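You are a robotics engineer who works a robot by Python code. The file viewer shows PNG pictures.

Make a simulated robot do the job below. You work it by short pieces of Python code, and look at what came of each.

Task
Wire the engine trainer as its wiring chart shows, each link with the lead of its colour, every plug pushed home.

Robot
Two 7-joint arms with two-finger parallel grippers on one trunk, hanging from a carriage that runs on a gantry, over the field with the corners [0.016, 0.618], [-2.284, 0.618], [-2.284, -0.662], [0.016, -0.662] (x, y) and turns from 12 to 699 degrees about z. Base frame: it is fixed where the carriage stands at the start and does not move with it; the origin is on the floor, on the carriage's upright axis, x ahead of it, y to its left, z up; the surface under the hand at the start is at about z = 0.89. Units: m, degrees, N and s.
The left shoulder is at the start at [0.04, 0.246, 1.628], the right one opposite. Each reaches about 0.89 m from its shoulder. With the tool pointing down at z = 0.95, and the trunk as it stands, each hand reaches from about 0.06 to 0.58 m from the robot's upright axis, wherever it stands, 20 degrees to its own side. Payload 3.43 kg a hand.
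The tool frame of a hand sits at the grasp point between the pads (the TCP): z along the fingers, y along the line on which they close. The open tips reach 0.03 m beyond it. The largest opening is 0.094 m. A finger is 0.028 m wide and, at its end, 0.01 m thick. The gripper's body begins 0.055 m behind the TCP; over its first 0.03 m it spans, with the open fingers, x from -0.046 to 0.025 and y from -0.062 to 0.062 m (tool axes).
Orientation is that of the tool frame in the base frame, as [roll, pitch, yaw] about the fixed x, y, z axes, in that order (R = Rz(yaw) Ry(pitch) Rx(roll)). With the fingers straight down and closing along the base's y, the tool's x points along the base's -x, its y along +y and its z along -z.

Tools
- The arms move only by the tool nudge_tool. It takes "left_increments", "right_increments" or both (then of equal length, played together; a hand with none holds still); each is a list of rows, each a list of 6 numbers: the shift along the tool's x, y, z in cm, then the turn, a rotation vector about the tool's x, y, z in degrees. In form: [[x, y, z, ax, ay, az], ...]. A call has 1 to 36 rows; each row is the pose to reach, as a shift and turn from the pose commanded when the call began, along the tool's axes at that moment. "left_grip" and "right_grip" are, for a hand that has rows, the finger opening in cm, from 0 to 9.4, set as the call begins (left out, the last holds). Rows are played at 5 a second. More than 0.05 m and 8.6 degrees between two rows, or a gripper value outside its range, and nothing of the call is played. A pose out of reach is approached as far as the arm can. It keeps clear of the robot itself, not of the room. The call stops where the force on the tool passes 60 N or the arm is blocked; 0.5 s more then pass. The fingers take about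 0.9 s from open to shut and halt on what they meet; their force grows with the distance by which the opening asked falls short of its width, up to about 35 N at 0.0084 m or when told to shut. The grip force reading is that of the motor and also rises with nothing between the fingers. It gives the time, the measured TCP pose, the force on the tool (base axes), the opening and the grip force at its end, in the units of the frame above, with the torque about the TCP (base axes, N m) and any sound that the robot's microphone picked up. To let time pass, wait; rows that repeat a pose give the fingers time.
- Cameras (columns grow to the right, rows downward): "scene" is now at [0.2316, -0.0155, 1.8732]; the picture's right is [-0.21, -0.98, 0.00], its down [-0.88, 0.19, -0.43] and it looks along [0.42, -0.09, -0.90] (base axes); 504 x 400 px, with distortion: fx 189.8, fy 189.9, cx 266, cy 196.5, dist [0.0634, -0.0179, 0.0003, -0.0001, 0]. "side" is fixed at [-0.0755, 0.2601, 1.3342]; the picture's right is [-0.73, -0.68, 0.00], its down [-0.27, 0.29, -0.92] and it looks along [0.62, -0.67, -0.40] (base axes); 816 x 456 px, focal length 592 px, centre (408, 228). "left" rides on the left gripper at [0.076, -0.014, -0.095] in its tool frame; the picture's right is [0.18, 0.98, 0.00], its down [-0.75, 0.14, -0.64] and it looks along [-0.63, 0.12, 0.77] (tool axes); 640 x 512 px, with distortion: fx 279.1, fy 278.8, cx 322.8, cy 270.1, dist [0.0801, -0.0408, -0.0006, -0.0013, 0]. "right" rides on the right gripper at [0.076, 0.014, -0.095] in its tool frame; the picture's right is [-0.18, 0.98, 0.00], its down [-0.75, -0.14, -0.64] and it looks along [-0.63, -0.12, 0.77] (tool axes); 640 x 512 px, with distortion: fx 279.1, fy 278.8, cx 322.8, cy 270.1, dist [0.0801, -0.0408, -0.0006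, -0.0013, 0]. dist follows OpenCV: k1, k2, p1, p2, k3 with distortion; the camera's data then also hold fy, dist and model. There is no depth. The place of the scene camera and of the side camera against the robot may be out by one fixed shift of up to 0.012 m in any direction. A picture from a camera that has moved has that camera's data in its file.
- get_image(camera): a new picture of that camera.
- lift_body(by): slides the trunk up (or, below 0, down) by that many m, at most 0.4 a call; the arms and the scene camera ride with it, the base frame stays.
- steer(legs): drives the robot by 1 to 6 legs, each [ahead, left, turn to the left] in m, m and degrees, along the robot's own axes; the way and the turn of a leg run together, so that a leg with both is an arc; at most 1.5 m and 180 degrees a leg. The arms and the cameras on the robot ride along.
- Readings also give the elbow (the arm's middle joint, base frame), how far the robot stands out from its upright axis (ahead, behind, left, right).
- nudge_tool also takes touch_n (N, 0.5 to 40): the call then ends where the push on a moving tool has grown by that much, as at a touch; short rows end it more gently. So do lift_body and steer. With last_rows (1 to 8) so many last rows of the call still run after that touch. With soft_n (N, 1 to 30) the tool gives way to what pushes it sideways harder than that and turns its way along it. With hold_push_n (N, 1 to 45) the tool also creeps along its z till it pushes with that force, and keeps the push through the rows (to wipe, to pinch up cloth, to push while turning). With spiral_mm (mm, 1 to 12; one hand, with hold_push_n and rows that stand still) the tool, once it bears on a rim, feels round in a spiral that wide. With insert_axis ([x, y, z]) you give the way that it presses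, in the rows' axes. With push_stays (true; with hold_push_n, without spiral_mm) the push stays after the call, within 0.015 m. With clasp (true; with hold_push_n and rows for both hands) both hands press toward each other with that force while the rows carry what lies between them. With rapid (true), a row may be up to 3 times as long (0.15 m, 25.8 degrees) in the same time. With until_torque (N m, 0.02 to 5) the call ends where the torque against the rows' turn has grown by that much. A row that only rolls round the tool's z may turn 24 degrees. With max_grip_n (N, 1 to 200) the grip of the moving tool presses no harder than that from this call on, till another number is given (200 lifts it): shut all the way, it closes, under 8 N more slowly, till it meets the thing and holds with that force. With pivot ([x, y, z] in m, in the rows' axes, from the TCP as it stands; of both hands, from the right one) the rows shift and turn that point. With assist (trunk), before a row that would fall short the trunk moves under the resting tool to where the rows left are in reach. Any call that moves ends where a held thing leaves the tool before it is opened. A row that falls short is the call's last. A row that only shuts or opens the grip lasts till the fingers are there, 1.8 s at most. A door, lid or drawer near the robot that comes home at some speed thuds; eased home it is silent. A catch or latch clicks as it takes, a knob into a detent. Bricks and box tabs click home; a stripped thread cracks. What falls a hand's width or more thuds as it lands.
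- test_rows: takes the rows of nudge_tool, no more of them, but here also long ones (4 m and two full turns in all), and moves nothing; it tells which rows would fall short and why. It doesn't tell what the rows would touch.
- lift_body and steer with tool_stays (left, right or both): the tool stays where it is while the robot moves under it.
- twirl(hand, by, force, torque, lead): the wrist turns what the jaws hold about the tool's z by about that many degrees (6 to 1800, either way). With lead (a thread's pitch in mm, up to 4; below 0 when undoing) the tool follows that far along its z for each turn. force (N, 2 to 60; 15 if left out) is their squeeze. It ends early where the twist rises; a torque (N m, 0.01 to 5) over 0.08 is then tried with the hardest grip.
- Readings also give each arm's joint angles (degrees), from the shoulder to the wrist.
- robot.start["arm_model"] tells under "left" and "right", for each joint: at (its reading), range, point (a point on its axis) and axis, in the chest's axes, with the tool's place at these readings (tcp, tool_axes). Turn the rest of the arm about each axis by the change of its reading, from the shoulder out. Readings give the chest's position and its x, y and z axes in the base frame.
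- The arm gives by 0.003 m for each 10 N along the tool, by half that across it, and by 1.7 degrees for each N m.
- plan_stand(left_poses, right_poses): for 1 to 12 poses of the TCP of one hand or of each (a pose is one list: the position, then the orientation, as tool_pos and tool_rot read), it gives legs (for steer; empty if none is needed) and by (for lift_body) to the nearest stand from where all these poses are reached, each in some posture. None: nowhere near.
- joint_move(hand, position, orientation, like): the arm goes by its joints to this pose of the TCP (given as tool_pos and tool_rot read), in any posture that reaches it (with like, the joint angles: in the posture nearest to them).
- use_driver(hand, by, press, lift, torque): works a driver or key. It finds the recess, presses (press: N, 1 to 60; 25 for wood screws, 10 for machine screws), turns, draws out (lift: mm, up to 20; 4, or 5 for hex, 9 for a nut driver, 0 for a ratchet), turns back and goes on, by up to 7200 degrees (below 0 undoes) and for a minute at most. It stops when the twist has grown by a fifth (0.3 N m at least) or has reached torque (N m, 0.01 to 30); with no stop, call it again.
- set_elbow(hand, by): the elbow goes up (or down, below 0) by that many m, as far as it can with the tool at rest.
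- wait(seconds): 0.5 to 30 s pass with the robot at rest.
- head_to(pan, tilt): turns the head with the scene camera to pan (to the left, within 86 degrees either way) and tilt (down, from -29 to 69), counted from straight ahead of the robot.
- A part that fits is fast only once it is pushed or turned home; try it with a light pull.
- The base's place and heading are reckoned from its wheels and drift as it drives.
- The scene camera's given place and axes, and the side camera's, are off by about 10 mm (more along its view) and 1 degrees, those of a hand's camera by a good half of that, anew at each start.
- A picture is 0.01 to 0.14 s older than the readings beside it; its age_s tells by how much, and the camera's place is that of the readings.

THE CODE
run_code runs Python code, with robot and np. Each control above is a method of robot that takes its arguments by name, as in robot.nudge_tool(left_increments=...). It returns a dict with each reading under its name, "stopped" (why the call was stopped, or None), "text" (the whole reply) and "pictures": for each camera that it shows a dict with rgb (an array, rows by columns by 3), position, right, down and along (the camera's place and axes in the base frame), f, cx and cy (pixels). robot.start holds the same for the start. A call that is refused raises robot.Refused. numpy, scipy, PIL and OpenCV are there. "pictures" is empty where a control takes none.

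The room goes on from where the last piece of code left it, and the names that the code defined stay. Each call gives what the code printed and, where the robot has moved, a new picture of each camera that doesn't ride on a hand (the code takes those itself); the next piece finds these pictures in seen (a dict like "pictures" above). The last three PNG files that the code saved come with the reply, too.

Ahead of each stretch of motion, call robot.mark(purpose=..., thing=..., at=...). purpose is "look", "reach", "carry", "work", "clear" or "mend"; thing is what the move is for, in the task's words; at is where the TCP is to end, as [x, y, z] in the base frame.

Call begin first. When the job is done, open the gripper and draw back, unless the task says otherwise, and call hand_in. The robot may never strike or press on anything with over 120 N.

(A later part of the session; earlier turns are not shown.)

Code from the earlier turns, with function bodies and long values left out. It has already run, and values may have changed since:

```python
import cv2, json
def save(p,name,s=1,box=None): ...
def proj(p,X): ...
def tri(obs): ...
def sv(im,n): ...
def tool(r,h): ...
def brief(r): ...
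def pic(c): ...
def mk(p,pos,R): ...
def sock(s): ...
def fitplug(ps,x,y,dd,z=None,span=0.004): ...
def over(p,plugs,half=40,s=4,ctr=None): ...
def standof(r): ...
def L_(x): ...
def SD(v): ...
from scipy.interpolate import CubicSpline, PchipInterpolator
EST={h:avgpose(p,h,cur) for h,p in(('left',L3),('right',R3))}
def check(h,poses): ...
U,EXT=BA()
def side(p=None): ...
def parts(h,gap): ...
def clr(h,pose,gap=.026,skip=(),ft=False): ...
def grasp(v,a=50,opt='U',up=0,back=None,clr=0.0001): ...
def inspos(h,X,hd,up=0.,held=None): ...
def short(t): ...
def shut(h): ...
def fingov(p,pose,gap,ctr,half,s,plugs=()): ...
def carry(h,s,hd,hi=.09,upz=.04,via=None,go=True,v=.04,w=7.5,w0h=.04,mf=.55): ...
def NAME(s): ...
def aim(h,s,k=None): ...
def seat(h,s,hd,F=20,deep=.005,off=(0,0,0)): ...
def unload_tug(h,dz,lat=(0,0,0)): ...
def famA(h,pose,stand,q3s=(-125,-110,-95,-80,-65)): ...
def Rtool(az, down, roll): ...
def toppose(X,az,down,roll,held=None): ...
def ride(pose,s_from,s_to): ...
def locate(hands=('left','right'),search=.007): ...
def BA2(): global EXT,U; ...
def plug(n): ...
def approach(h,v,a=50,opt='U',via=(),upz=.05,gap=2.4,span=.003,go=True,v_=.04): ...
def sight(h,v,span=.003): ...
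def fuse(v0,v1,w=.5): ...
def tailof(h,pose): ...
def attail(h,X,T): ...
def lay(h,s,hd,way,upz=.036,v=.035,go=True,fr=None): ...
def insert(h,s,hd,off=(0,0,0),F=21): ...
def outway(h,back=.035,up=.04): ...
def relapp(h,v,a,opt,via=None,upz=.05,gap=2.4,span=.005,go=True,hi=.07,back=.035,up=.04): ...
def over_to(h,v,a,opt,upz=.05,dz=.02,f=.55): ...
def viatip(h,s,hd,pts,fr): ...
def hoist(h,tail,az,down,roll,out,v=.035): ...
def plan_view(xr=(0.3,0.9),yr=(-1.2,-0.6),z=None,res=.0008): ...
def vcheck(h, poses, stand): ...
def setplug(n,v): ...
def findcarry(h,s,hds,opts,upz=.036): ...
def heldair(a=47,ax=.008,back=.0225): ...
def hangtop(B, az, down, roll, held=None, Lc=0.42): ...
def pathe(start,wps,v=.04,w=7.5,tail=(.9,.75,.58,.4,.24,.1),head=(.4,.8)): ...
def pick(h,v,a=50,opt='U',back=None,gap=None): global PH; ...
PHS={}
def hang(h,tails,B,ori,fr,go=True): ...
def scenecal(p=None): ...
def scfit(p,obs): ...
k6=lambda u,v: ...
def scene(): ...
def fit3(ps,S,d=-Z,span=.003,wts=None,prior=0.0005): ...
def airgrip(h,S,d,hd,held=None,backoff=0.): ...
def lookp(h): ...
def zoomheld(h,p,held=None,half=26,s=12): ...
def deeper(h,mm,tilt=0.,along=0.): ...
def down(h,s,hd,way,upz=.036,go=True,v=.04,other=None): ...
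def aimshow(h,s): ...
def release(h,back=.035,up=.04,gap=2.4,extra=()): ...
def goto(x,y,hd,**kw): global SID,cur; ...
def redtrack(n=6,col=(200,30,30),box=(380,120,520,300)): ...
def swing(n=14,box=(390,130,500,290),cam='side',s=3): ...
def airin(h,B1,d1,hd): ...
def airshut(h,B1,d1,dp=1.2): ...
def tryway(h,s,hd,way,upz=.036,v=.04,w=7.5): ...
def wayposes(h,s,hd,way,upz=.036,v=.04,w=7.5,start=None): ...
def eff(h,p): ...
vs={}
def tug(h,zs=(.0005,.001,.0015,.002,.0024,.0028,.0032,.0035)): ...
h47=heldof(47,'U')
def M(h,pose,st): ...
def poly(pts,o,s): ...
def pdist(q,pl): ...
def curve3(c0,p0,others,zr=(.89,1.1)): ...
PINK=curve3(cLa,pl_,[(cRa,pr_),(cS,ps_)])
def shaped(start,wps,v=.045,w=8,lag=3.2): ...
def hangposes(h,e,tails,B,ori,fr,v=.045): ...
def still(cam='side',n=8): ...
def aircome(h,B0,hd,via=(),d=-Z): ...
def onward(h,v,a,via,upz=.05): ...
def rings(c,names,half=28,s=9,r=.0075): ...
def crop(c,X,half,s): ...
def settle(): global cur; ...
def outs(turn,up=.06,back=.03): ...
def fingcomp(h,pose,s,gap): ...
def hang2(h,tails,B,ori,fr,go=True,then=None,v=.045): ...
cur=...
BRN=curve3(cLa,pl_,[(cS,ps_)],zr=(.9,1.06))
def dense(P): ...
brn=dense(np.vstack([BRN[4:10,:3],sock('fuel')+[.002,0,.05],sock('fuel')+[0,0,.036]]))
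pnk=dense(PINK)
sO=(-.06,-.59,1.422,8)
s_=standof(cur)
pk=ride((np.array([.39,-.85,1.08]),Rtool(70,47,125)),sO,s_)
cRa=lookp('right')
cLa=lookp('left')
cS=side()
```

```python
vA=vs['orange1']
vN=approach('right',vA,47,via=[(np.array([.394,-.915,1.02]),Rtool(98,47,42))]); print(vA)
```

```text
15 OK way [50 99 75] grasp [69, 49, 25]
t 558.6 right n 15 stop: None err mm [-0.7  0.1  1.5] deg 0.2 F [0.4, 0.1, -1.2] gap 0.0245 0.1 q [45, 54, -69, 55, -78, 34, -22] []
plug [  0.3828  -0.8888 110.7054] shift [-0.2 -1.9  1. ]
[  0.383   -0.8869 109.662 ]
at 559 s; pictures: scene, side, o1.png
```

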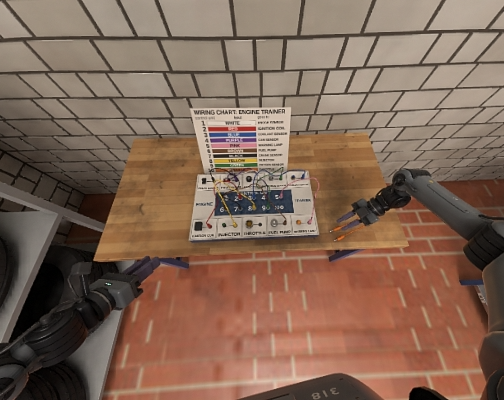

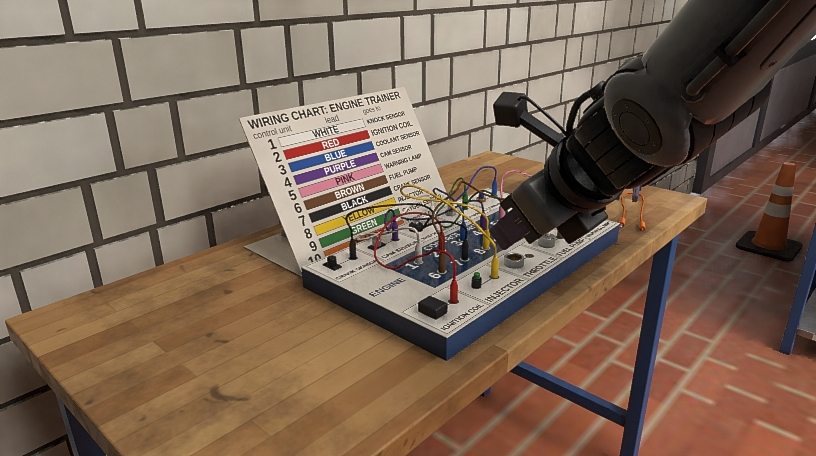

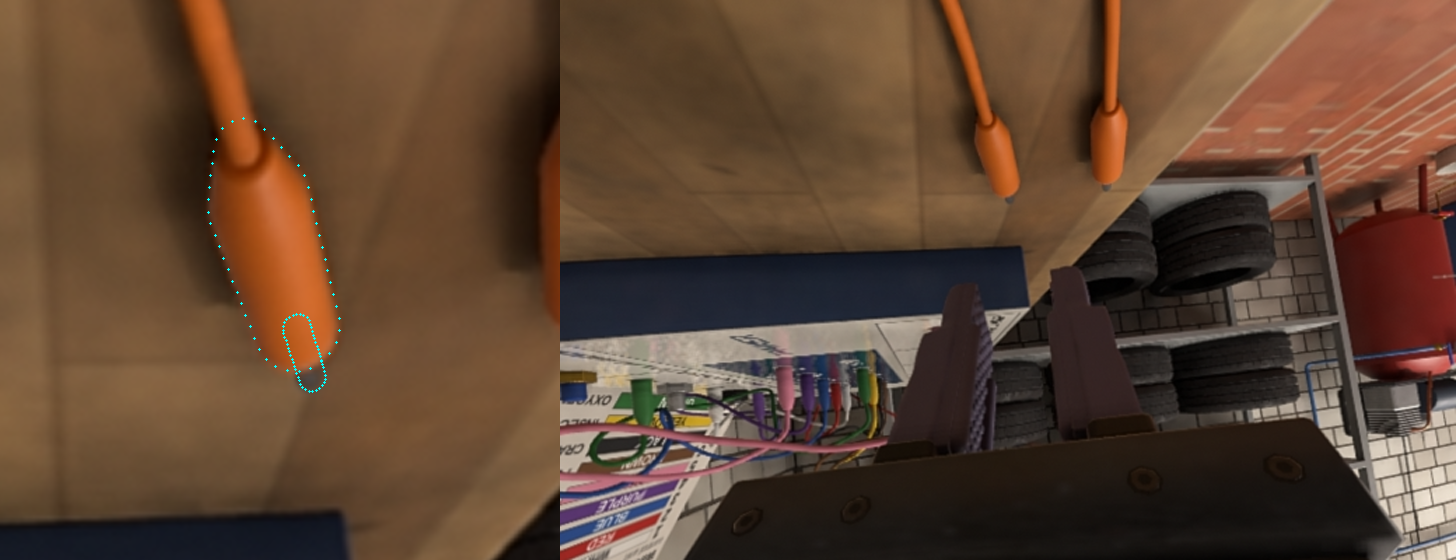

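```python
vP=fuse(vA,vN,.6); vP[2]=110.1; print(vP)
ok=pick('right',vP,47)
sv(np.hstack([zoomheld('right',PHS['right']),cv2.resize(PHS['right']['rgb'][:400],(998,624),interpolation=cv2.INTER_CUBIC)]),'o1.png')
HD1=228; B,ori=(.445,-.50,1.115),(100,10,75)
wayO=[((.44,-.58,1.35),(90,25,125)),((.48,-.66,1.18),(65,42,168)),((.486,-.668,1.05),None)]
for tails,fr in(([(.40,-.96,1.18),(.42,-.90,1.42),(.41,-.70,1.49)],[.5,.9,1.]),([(.42,-.94,1.18),(.46,-.87,1.42),(.43,-.68,1.49)],[.65,1.,1.])):
    hang2('right',tails,B,ori,fr,go=False,then=('10',HD1,wayO))
```

```text
[  0.3825  -0.8878 110.1   ]
t 561.3 right n 7 stop: None err mm [0.2 0.2 1.1] deg 0.1 F [-1.5, -0.5, 2.8] gap 0.0243 0.0 q [49, 45, -86, 39, -72, 46, -28] []
t 562.1 right n 1 stop: None err mm [0.3 0.1 0. ] deg 0.1 F [0.1, 0.3, 0.0] gap 0.0099 35.2 q [49, 45, -86, 39, -72, 46, -28] []
dz 0.5 held True
28 OK | OK [73 57 33]
28 OK | OK [73 57 33]
at 562 s; pictures: scene, side, o1.png
```

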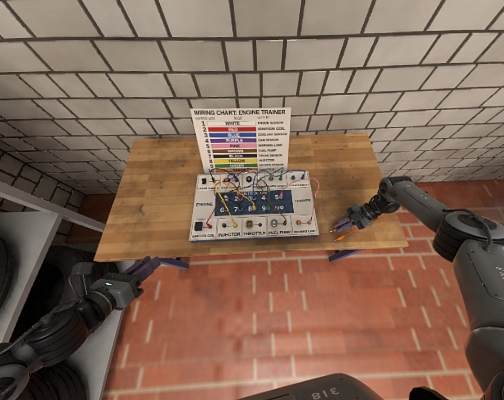

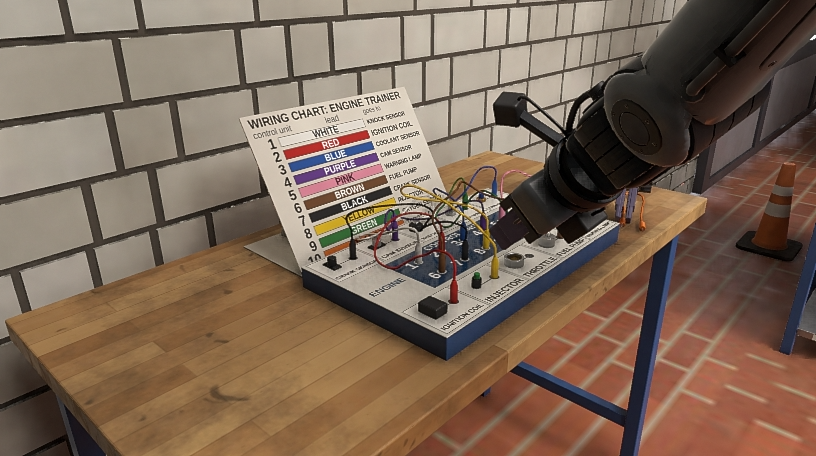

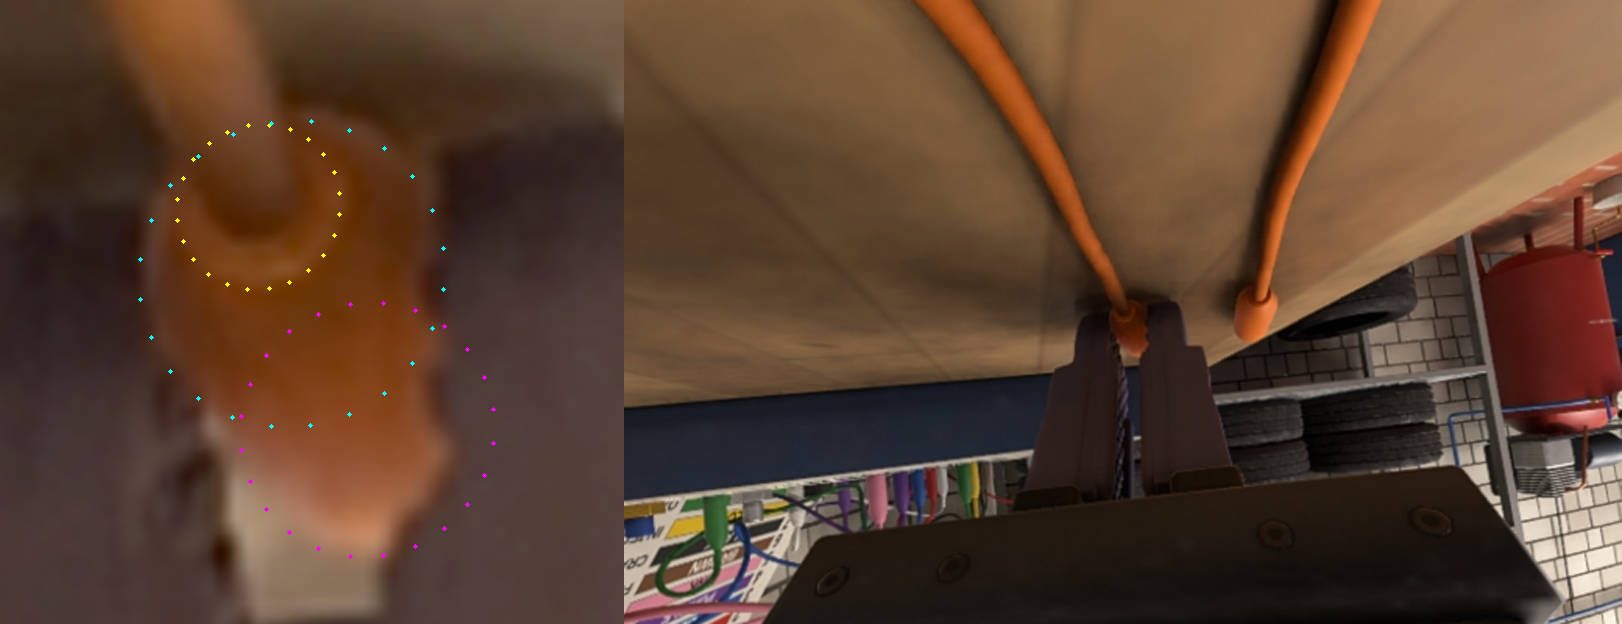

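```python
if hang2('right',[(.41,-.95,1.18),(.43,-.89,1.42),(.41,-.70,1.49)],(.44,-.505,1.12),ori,[.55,.95,1.],then=('10',HD1,wayO)): print(still())
```

```text
28 OK | OK [73 57 33]
t 568.1 right n 28 stop: None err mm [-1.   0.3 -0.8] deg 0.3 F [-0.2, -0.1, -0.5] gap 0.0099 35.4 q [97, 44, -77, 115, -20, 23, 23] []
312.1
at 569 s; pictures: scene, side
```

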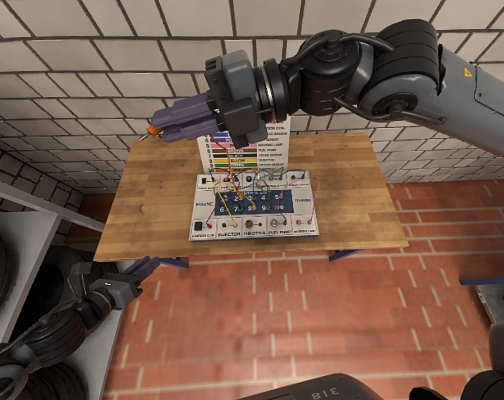

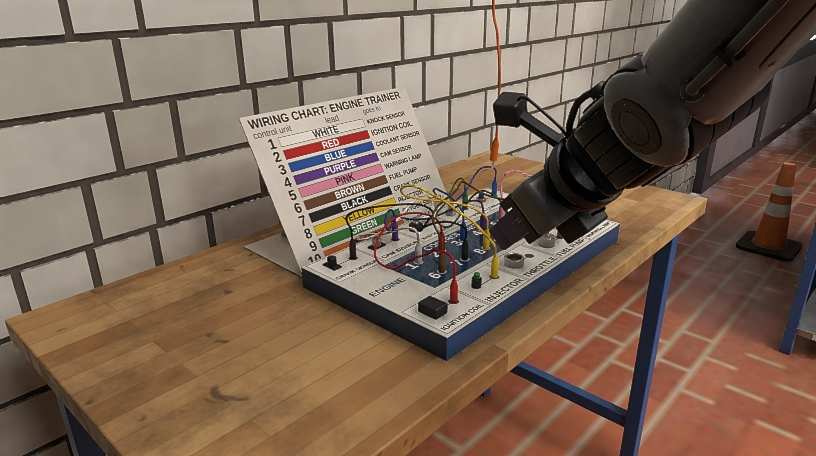

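```python
if settle():
    cur=robot.wait(seconds=2); print(still())
    cS0=side(); cL0=lookp('left'); Bg=np.array([.415,-.485,1.053])
    sv(np.hstack([crop(cS0,Bg,35,10),crop(cL0,Bg,70,5)]),'o1.png')
    ps,fin=wayposes('right','10',HD1,wayO); print(short(check('right',ps+[fin])))
```

```text
62.7 5.0 5.7
x [('10', [-1.4, 0.0]), ('thr', [-1.4, 0.2])]
pnp shift mm [ 0.22 -0.25  0.05] deg [-0.   -0.    0.05] rms px 0.01
origin [471 141] scale 10
origin [469   1] scale 5
OK
at 574 s; pictures: scene, side, o1.png
```

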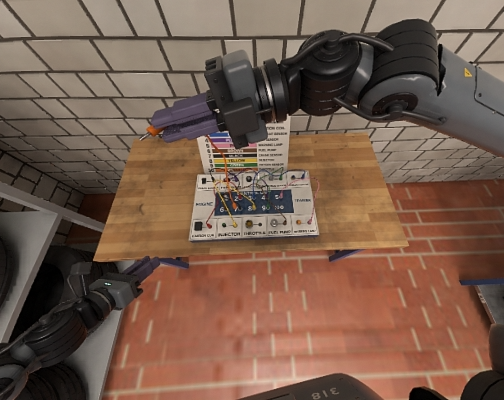

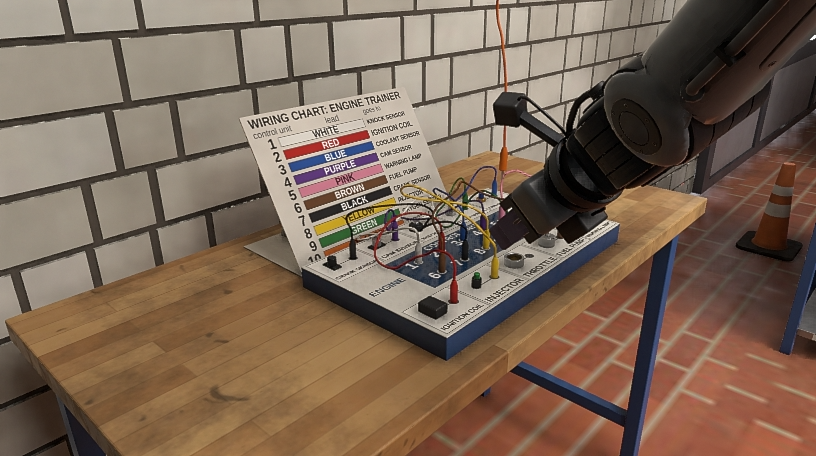

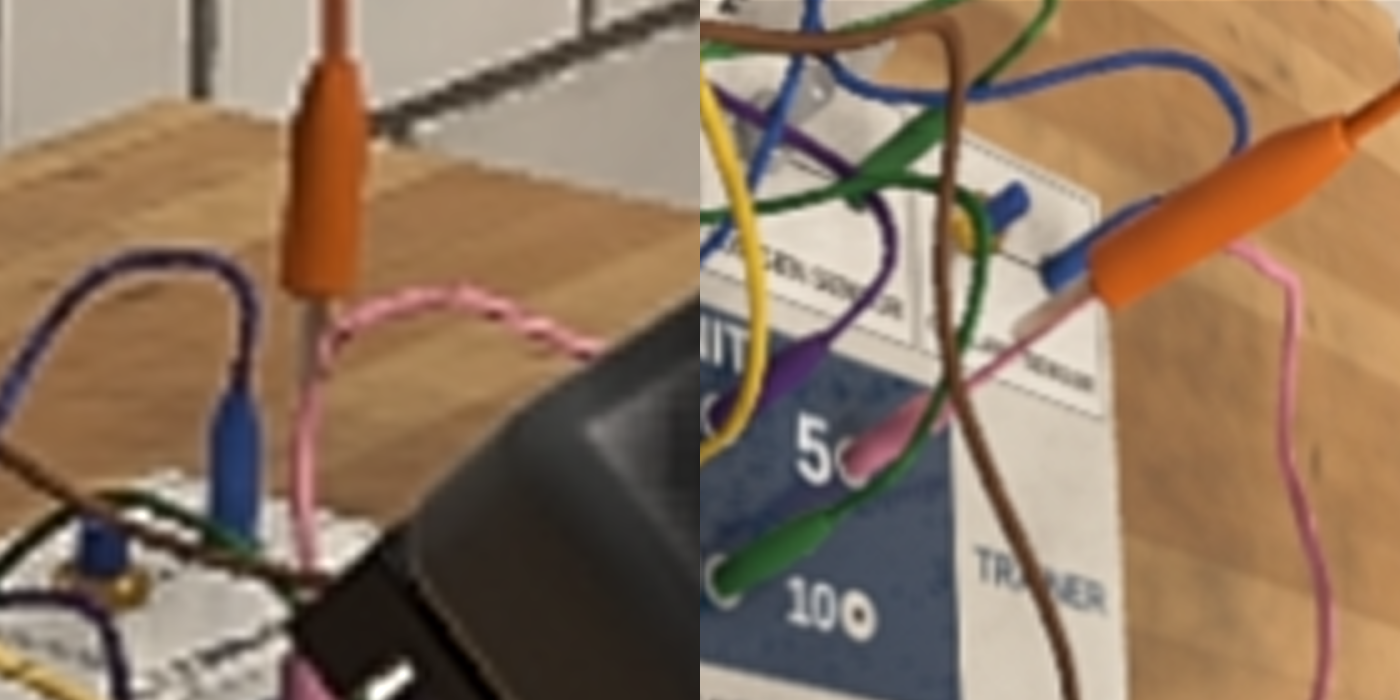

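```python
B0,e_=tri([(cS0,(502.45,169.35)),(cL0,(549.4,57.0))]); print(B0,e_)
B0,d0=fit3([cL0,cS0],B0,span=.0015); print(B0,d0)
HD2=160; WHAT='orange lead, second plug'
B1,d1=aircome('left',B0,HD2)
```

```text
[ 0.4193 -0.4812  1.064 ] [array([0.3, 0.1]), array([-0.1, -0.6])]
[ 0.4275 -0.4927  1.0589] [-0.0108  0.0672 -0.9977]
8 OK [133 189 282]
t 576.4 left n 8 stop: None err mm [-1.8  0.8  0.2] deg 0.3 F [0.3, 0.3, -0.4] gap 0.04 0.0 q [32, 41, -54, 131, -58, -61, -79] []
x [('10', [-1.1, 1.3]), ('thr', [-0.9, 0.9])]
pnp shift mm [-0.06 -0.45  0.72] deg [-0.05 -0.04 -0.05] rms px 0.03
[ 0.4215 -0.4835  1.0624] [ 0.0086  0.0345 -0.9994] [-5.9  9.3  3.4]
at 576 s; pictures: scene, side, o1.png, r.png
```

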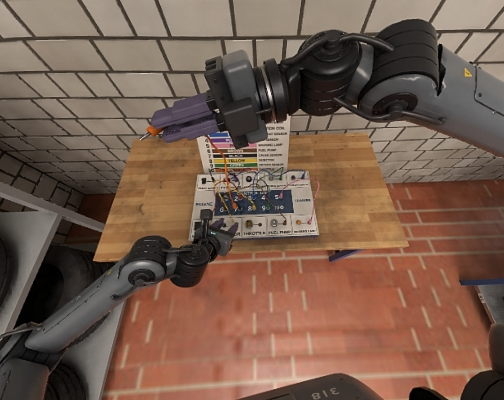

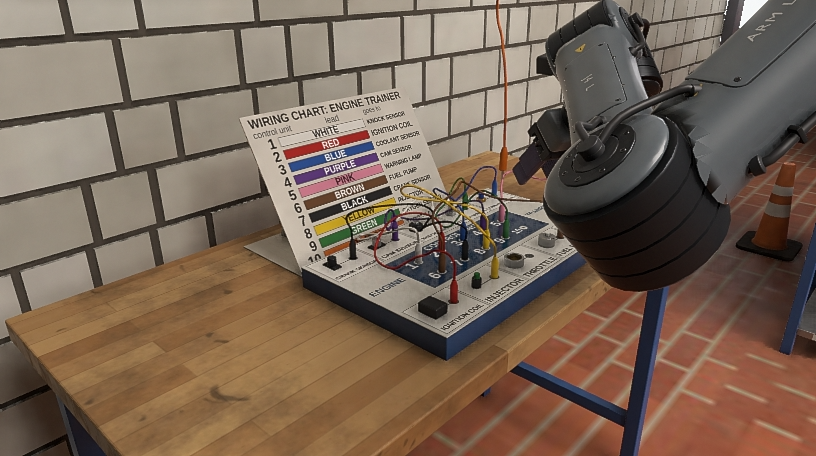

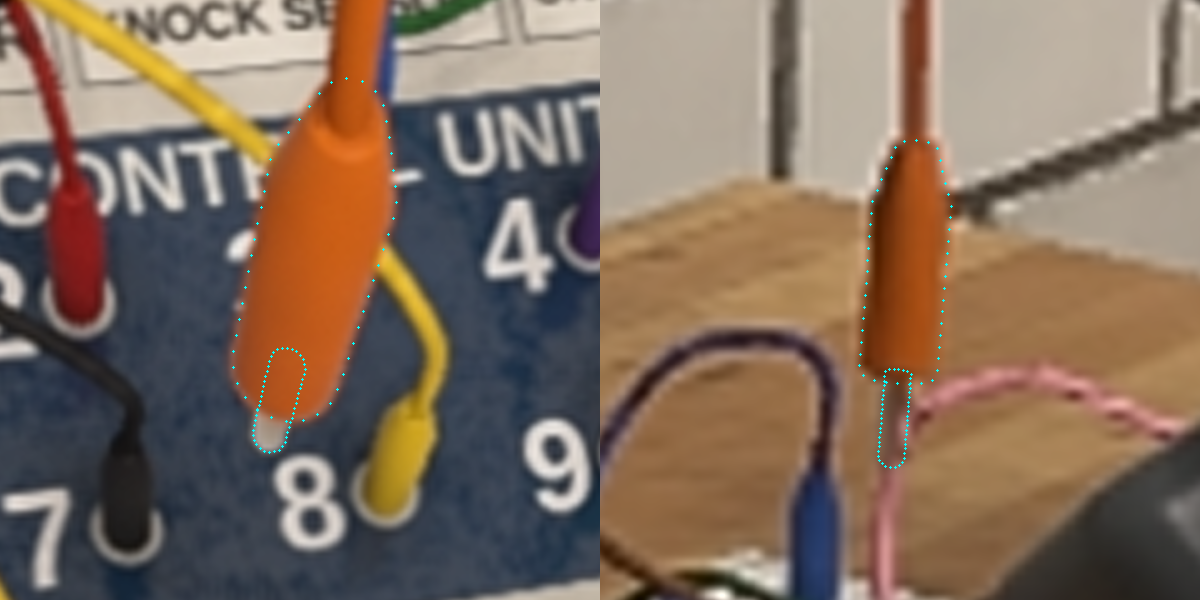

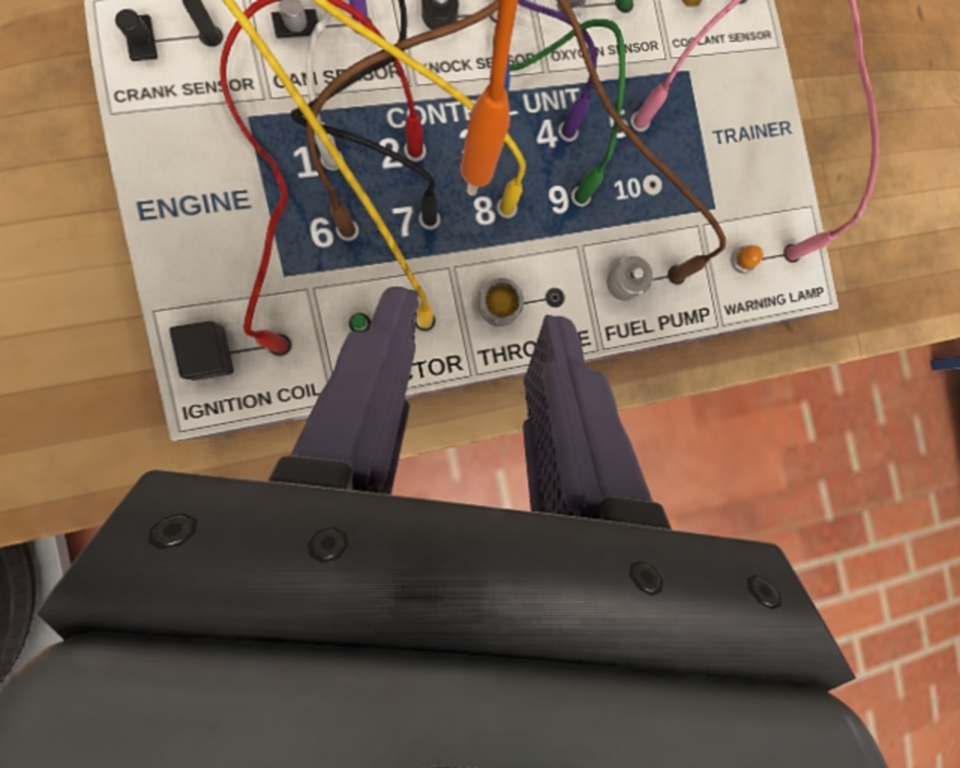

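```python
c2=airin('left',B1,d1,HD2)
```

```text
t 577.9 left n 5 stop: None err mm [1.  0.3 1.2] deg 0.5 F [0.3, -0.5, -0.5] gap 0.0259 0.1 q [38, 33, -54, 120, -61, -61, -80] []
x []
in tool mm [-8.   0.2 41.1] [-0.681  0.003  0.733] want (array([-0.0078,  0.    ,  0.0408]), array([-0.682 ,  0.    ,  0.7314]))
at 578 s; pictures: scene, side, o1.png
```

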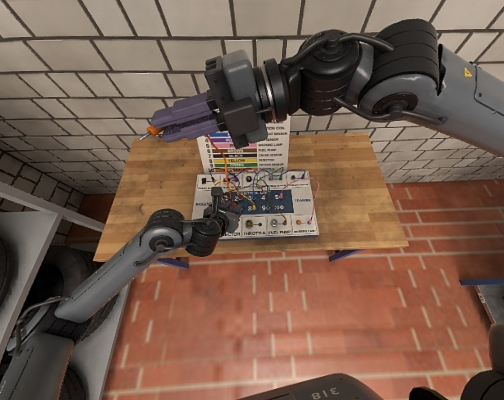

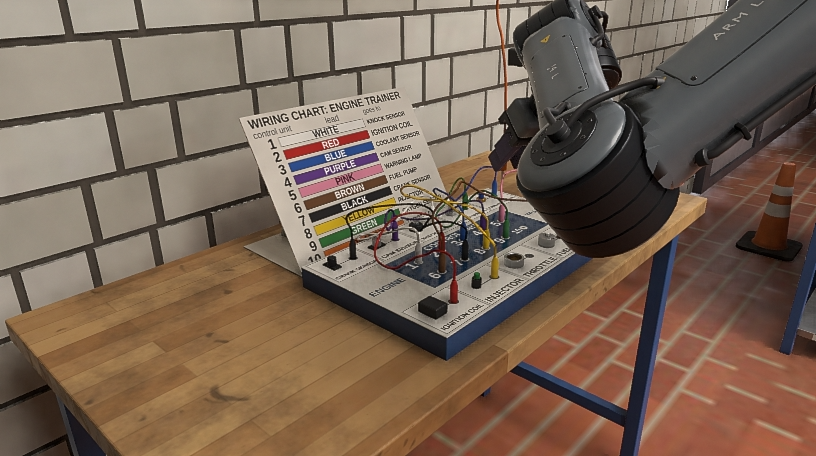

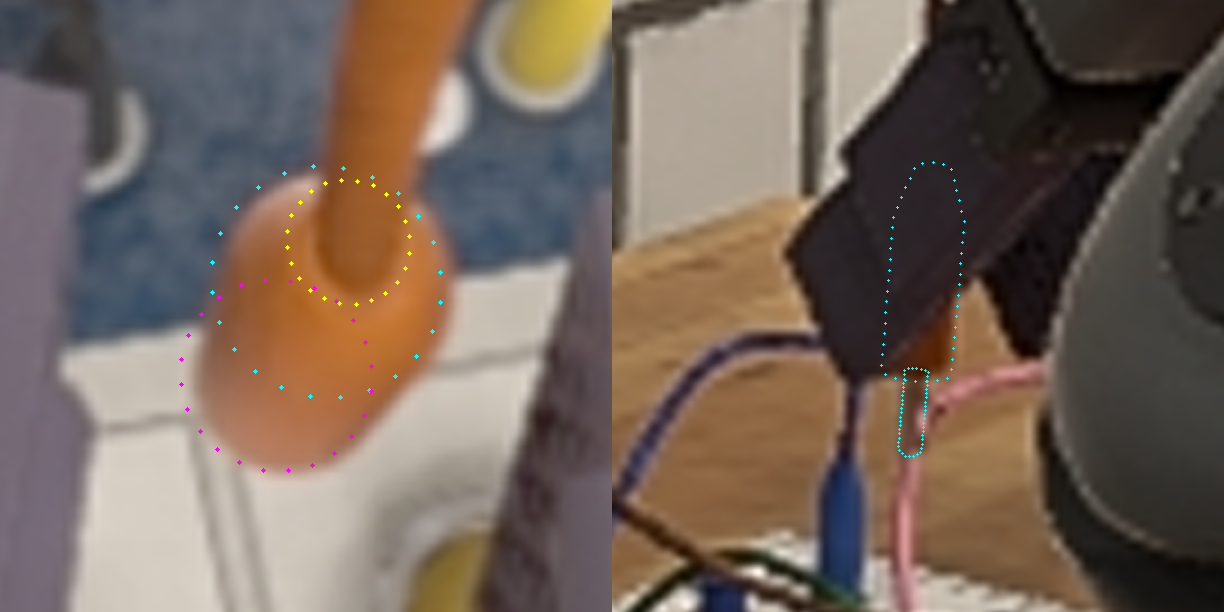

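```python
if airshut('left',B1,d1,.8):
    WHAT='orange lead, first plug'
    ps,fin=wayposes('right','10',HD1,wayO); ef=[eff('right',p) for p in ps]; now=eff('right',EST['right']); print('now',round(now,3),np.round(ef[::2],2),clr('right',fin,.022))
    if max(ef)<=now+.001 and down('right','10',HD1,wayO): p=aimshow('right','10')
```

```text
t 578.6 left n 1 stop: None err mm [0.7 0.2 0.8] deg 0.2 F [0.3, 0.6, 0.3] gap 0.0101 34.5 q [38, 33, -54, 120, -61, -61, -80] []
now 0.418 [0.41 0.39 0.37 0.34 0.32 0.3  0.27 0.26 0.28 0.31] [3, 23, 115]
19 OK hand clear [ 36  52 149] to other hand 0.132 span [0.38 0.35 0.31 0.28 0.25 0.22 0.2  0.19 0.21 0.24]
t 582.9 right n 19 stop: None err mm [1.5 2.3 0.3] deg 0.4 F [-0.6, -0.8, -0.9] gap 0.0099 35.2 q [71, 50, -118, 101, -5, -20, -98] []
x [('thr', [0.7, -0.1])]
pnp shift mm [0.49 0.7  0.04] deg [ 0.   -0.   -0.02] rms px 0.0
tip - socket mm [ 2.   1.2 21.7] lean deg 0.0
at 583 s; pictures: scene, side, o1.png, r.png, s.png
```

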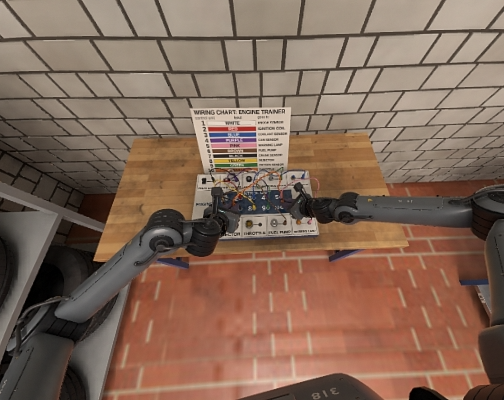

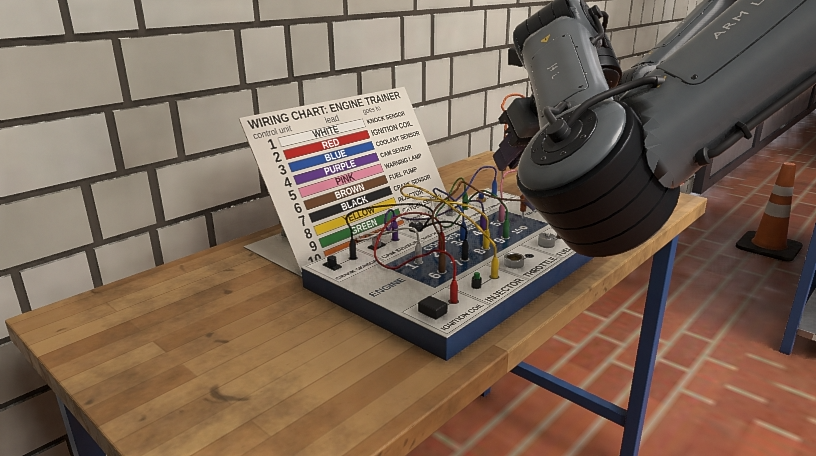

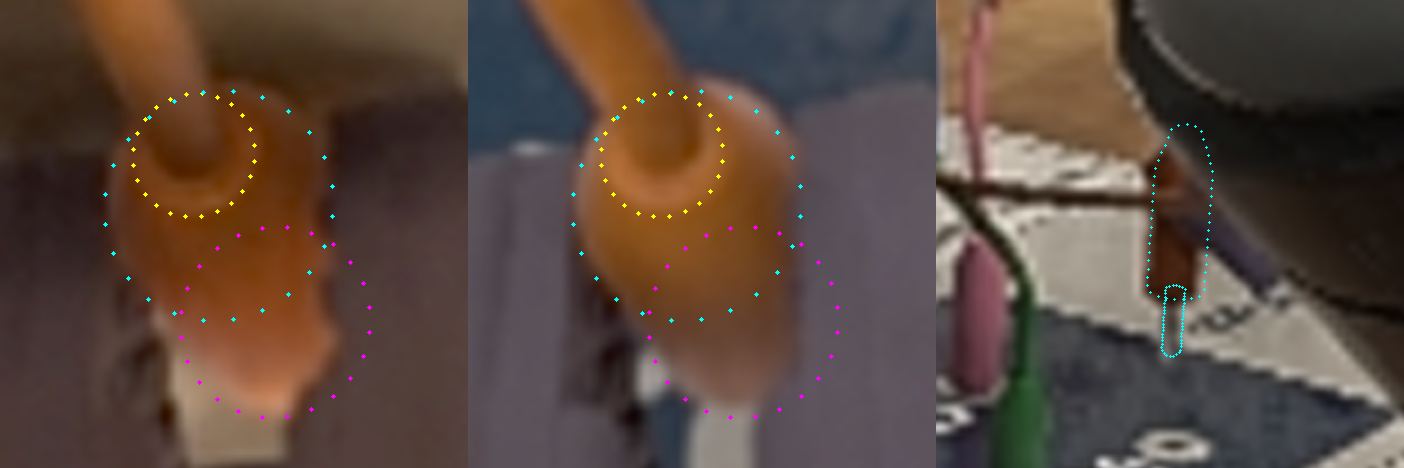

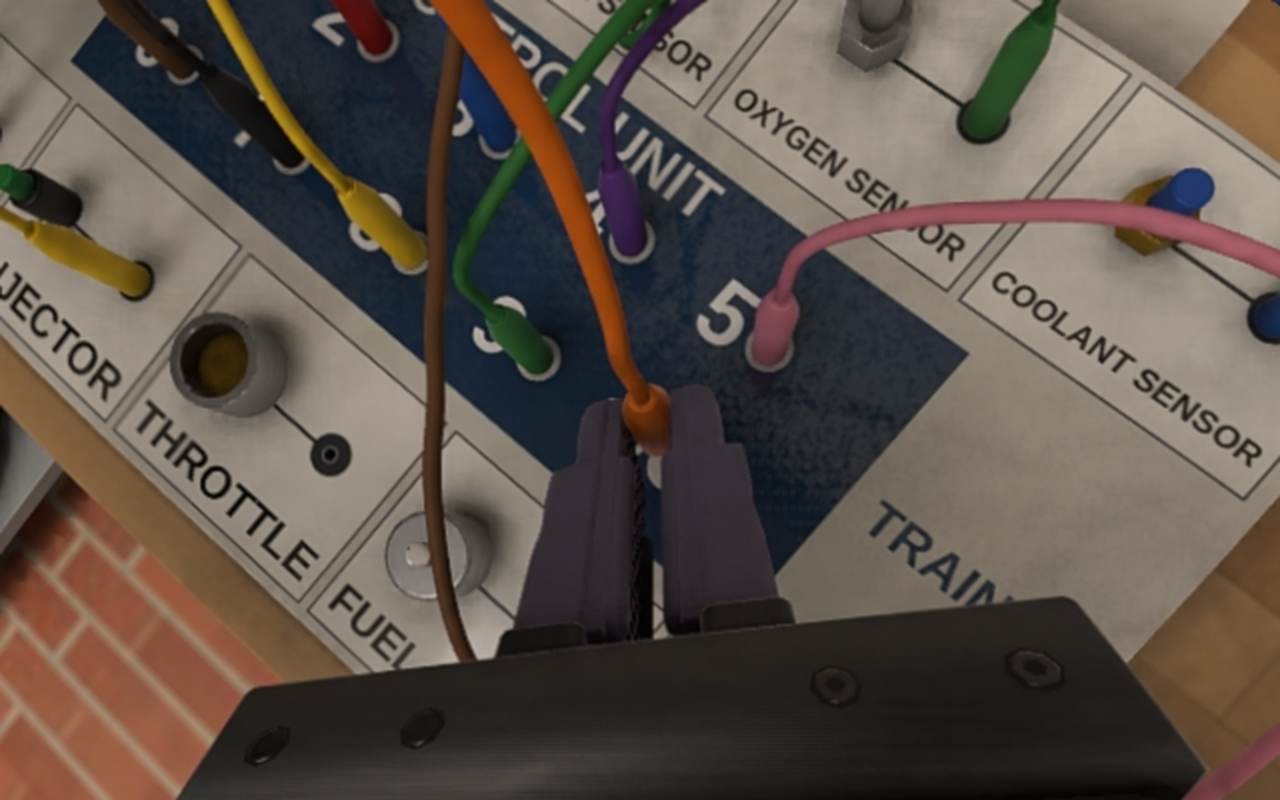

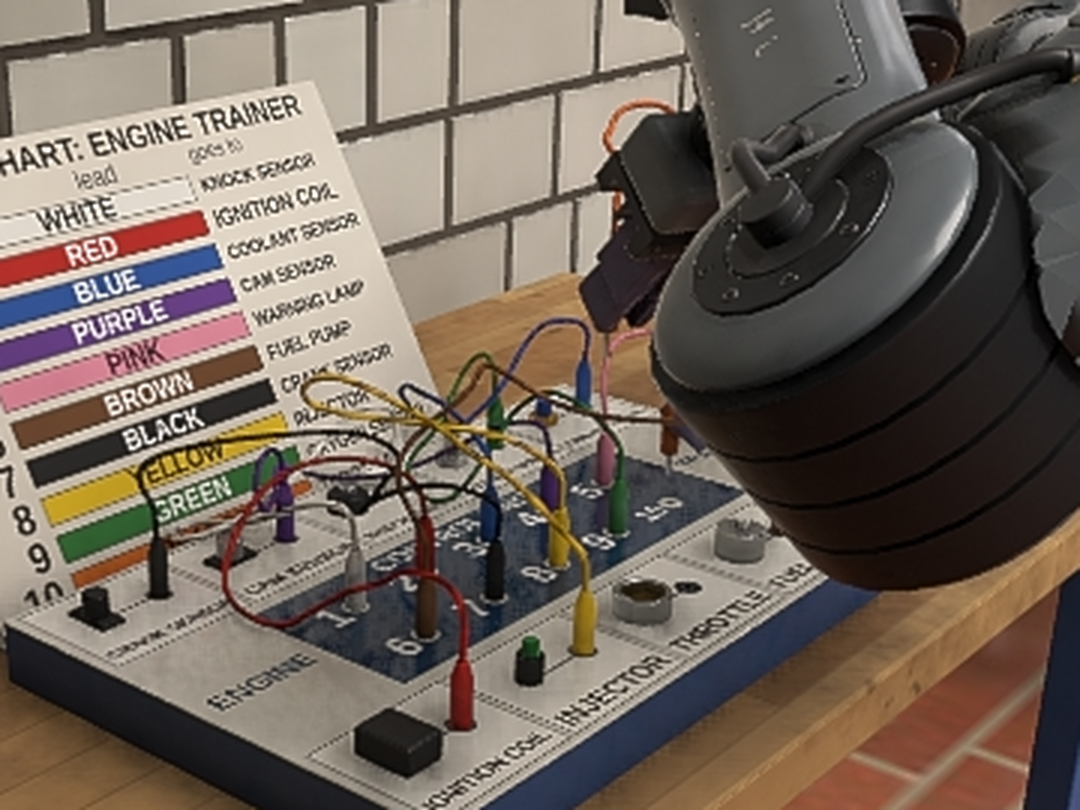

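```python
ok=insert('right','10',HD1); print(ok)
```

```text
t 584.2 right n 4 stop: None err mm [-1.  -0.2  0.8] deg 0.3 F [-0.2, 0.4, 0.6] gap 0.0099 35.2 q [69, 48, -118, 98, -2, -18, -99] []
t 588.7 press: stopped in row 3 (right hand): it sank and bears again, or is held from two sides; the commanded pose is now the measured one F [2.2, -0.8, -0.4] tq [0.03, -0.08, -0.02] gap 0.0099 shoulder mm 1.4 {'left_mean force': [-0.05, -0.1, 0.07], 'right_mean force': [-1.33, -1.02, 6.97], 'the right tool went since the first touch': [-0.0005, -0.0005, -0.0073], 'heard': 'snap', 'stopped in row 3 (right hand)': 'it sank and bears again, or is held from two sides; the commanded pose is now the measured one'}
x [('thr', [-0.2, 0.8])]
pnp shift mm [ 0.2  -0.71 -0.08] deg [-0. -0.  0.] rms px 0.0
seated: shoulder - socket mm [ 0.5 -0.2  0.6] in tool y 0.54
t 589.9 tug: stopped in row 4 ( F [1.8, 0.3, -0.6] rose mm 0.1 None None
True
at 590 s; pictures: scene, side
```

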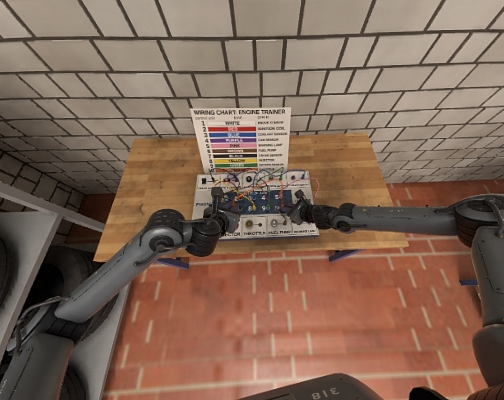

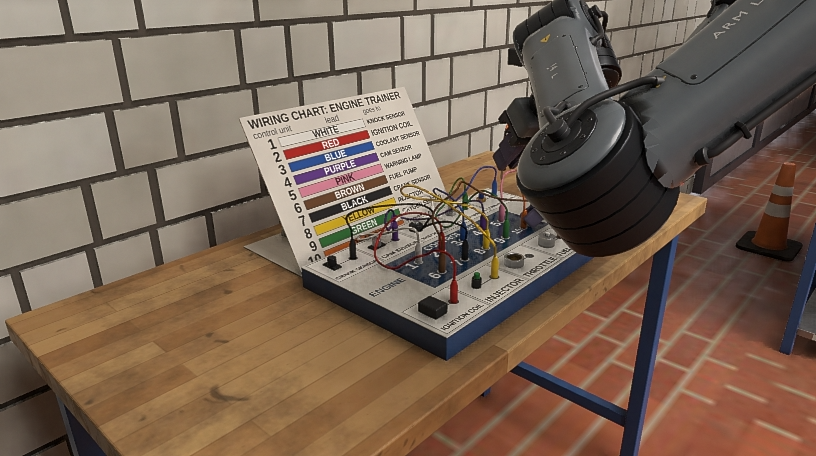

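```python
done=False
for pk in((np.array([.31,-.80,1.13]),Rtool(35,42,180)),(np.array([.35,-.78,1.12]),Rtool(40,42,180))):
    if release('right',up=.06,gap=2.4,extra=[pk]): done=True; break
if done:
    WHAT='orange lead, second plug'; HD2=176
    save(pic('right'),'c.png',2,(0,0,640,400))
    if down('left','thr',HD2,[((.410,-.55,1.06),None),((.410,-.566,1.01),None)],v=.03): p=aimshow('left','thr')
```

```text
right row 10, 11 (row 10: joint 4 at its end (1 is at the shoulder); short by 0.023 m and 1.0 degree
t 593.4 right n 13 stop: None err mm [0.3 0.8 1.3] deg 0.3 F [0.3, 0.8, -0.7] gap 0.0239 0.1 q [81, 90, -116, 142, -12, -28, -102] []
8 OK hand clear [ 25  94 168] to other hand 0.148 span [0.27 0.24 0.23 0.25]
t 595.5 left n 8 stop: None err mm [-0.8  0.7  0.7] deg 0.2 F [-0.1, 0.4, 0.6] gap 0.01 34.7 q [56, 18, -102, 99, -24, -69, -63] []
x []
tip - socket mm [-0.4  0.3 21.9] lean deg 0.0
at 596 s; pictures: scene, side, o1.png, r.png, s.png
```

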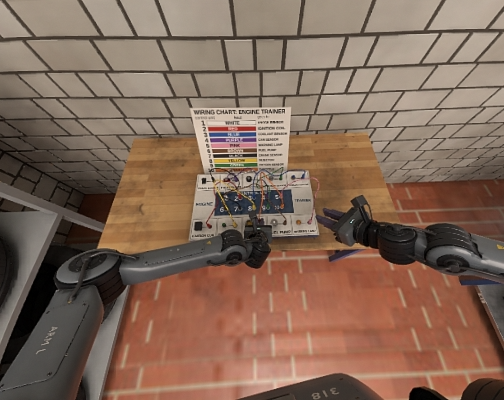

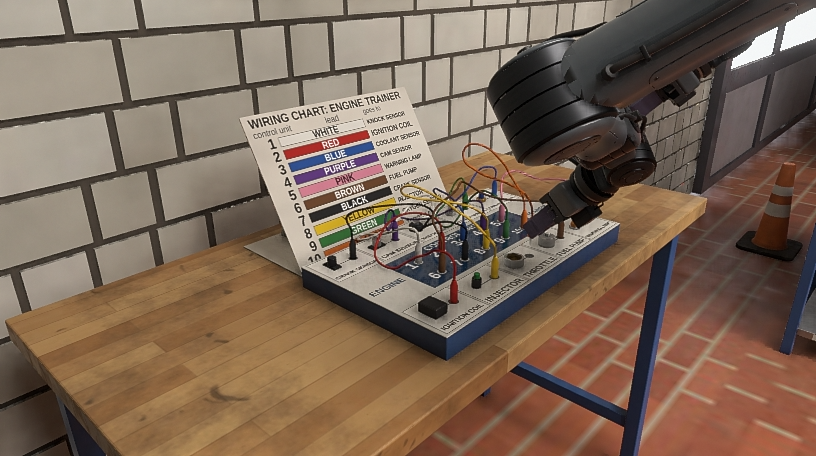

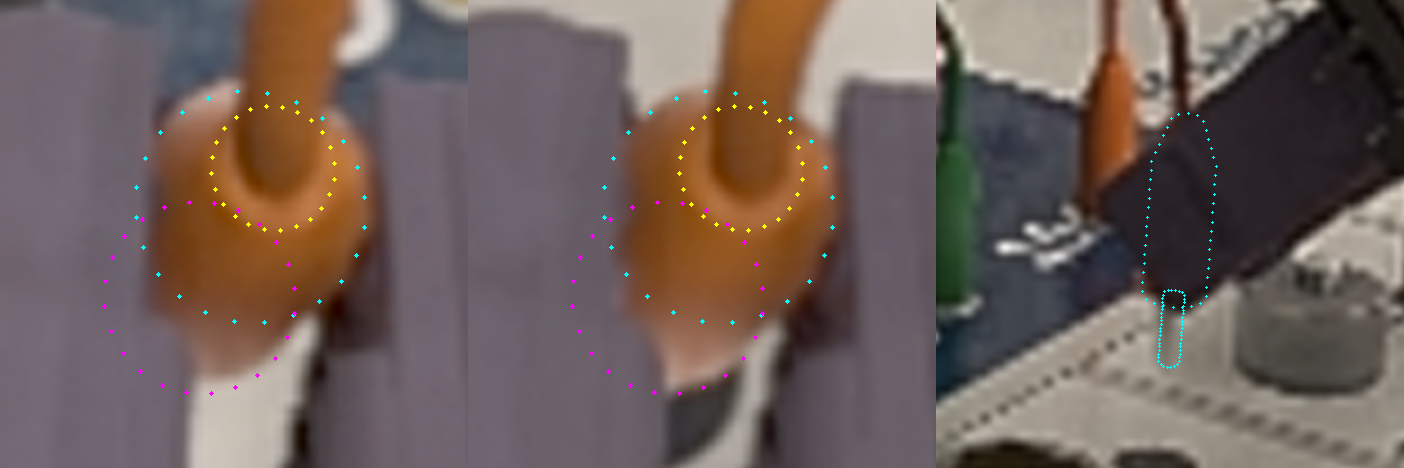

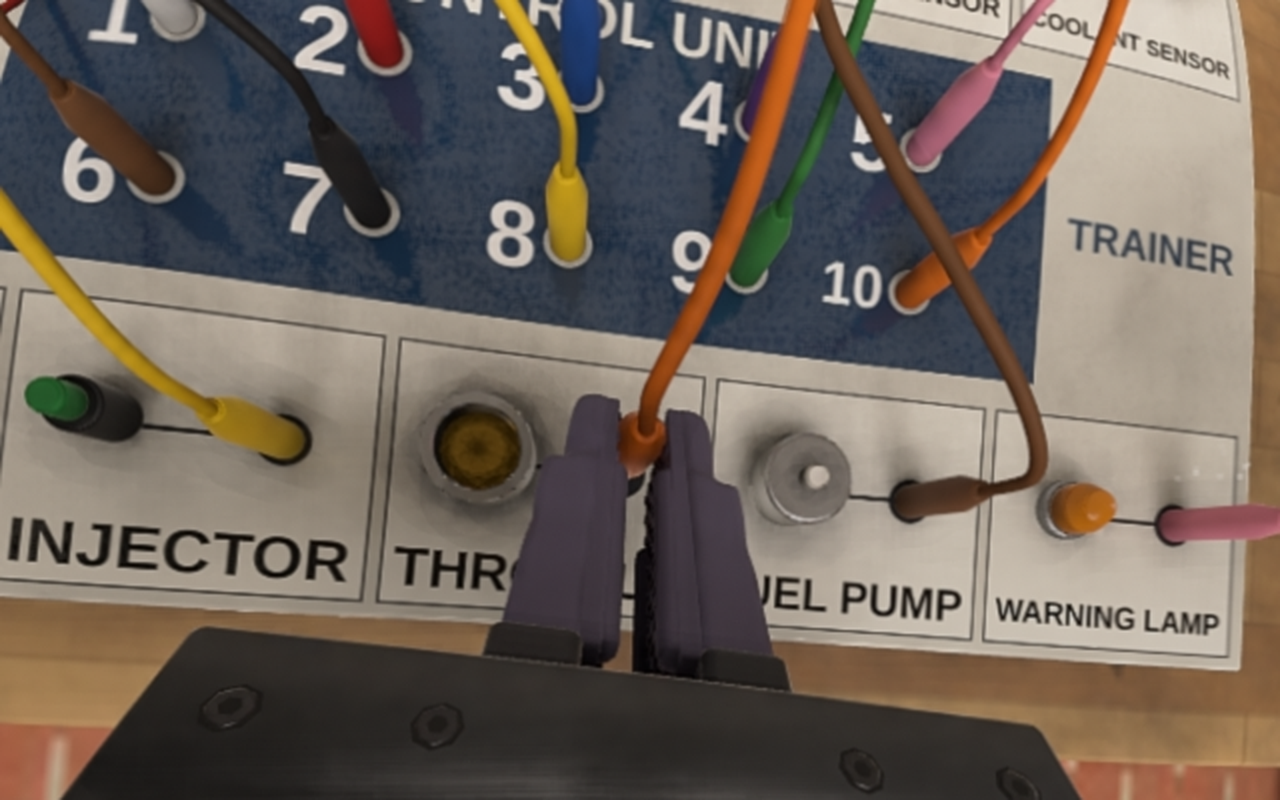

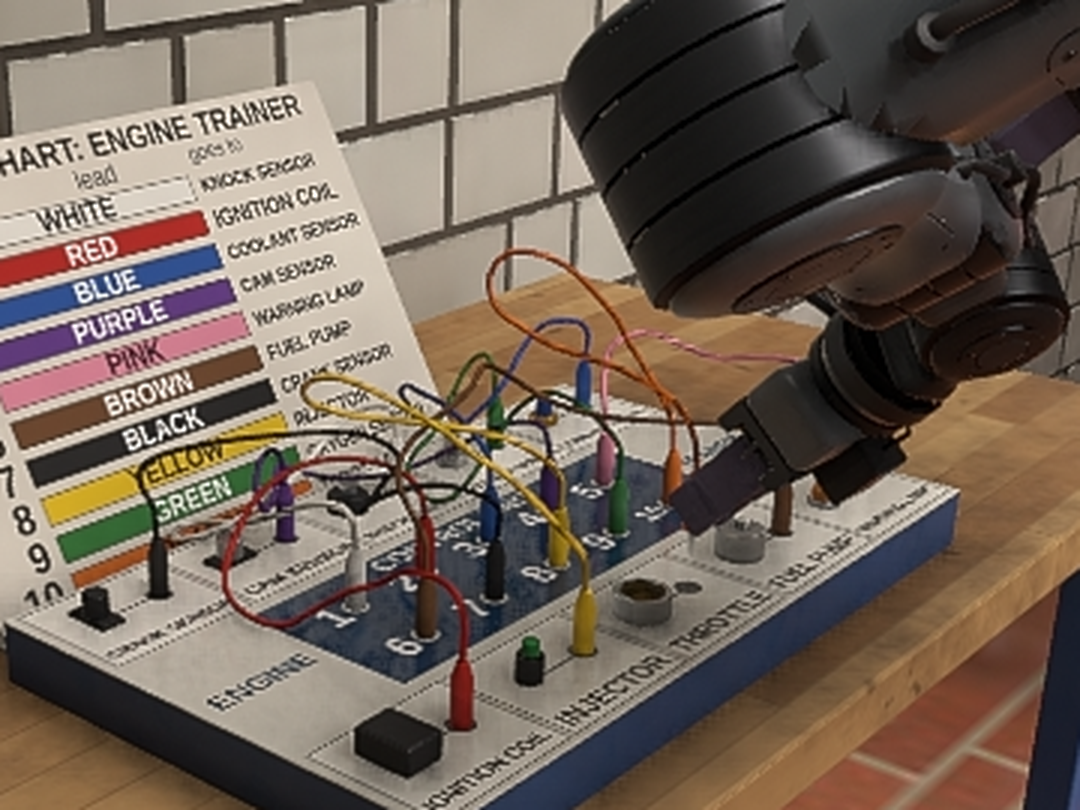

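```python
P,T=EST['left']; c=mk(p,P+T@EXT['left'][0],T@EXT['left'][1]); sv(rings(c,['inj','8','thr','fuel'],22,8),'o1.png')
```

```text
at 596 s; pictures: o1.png
```

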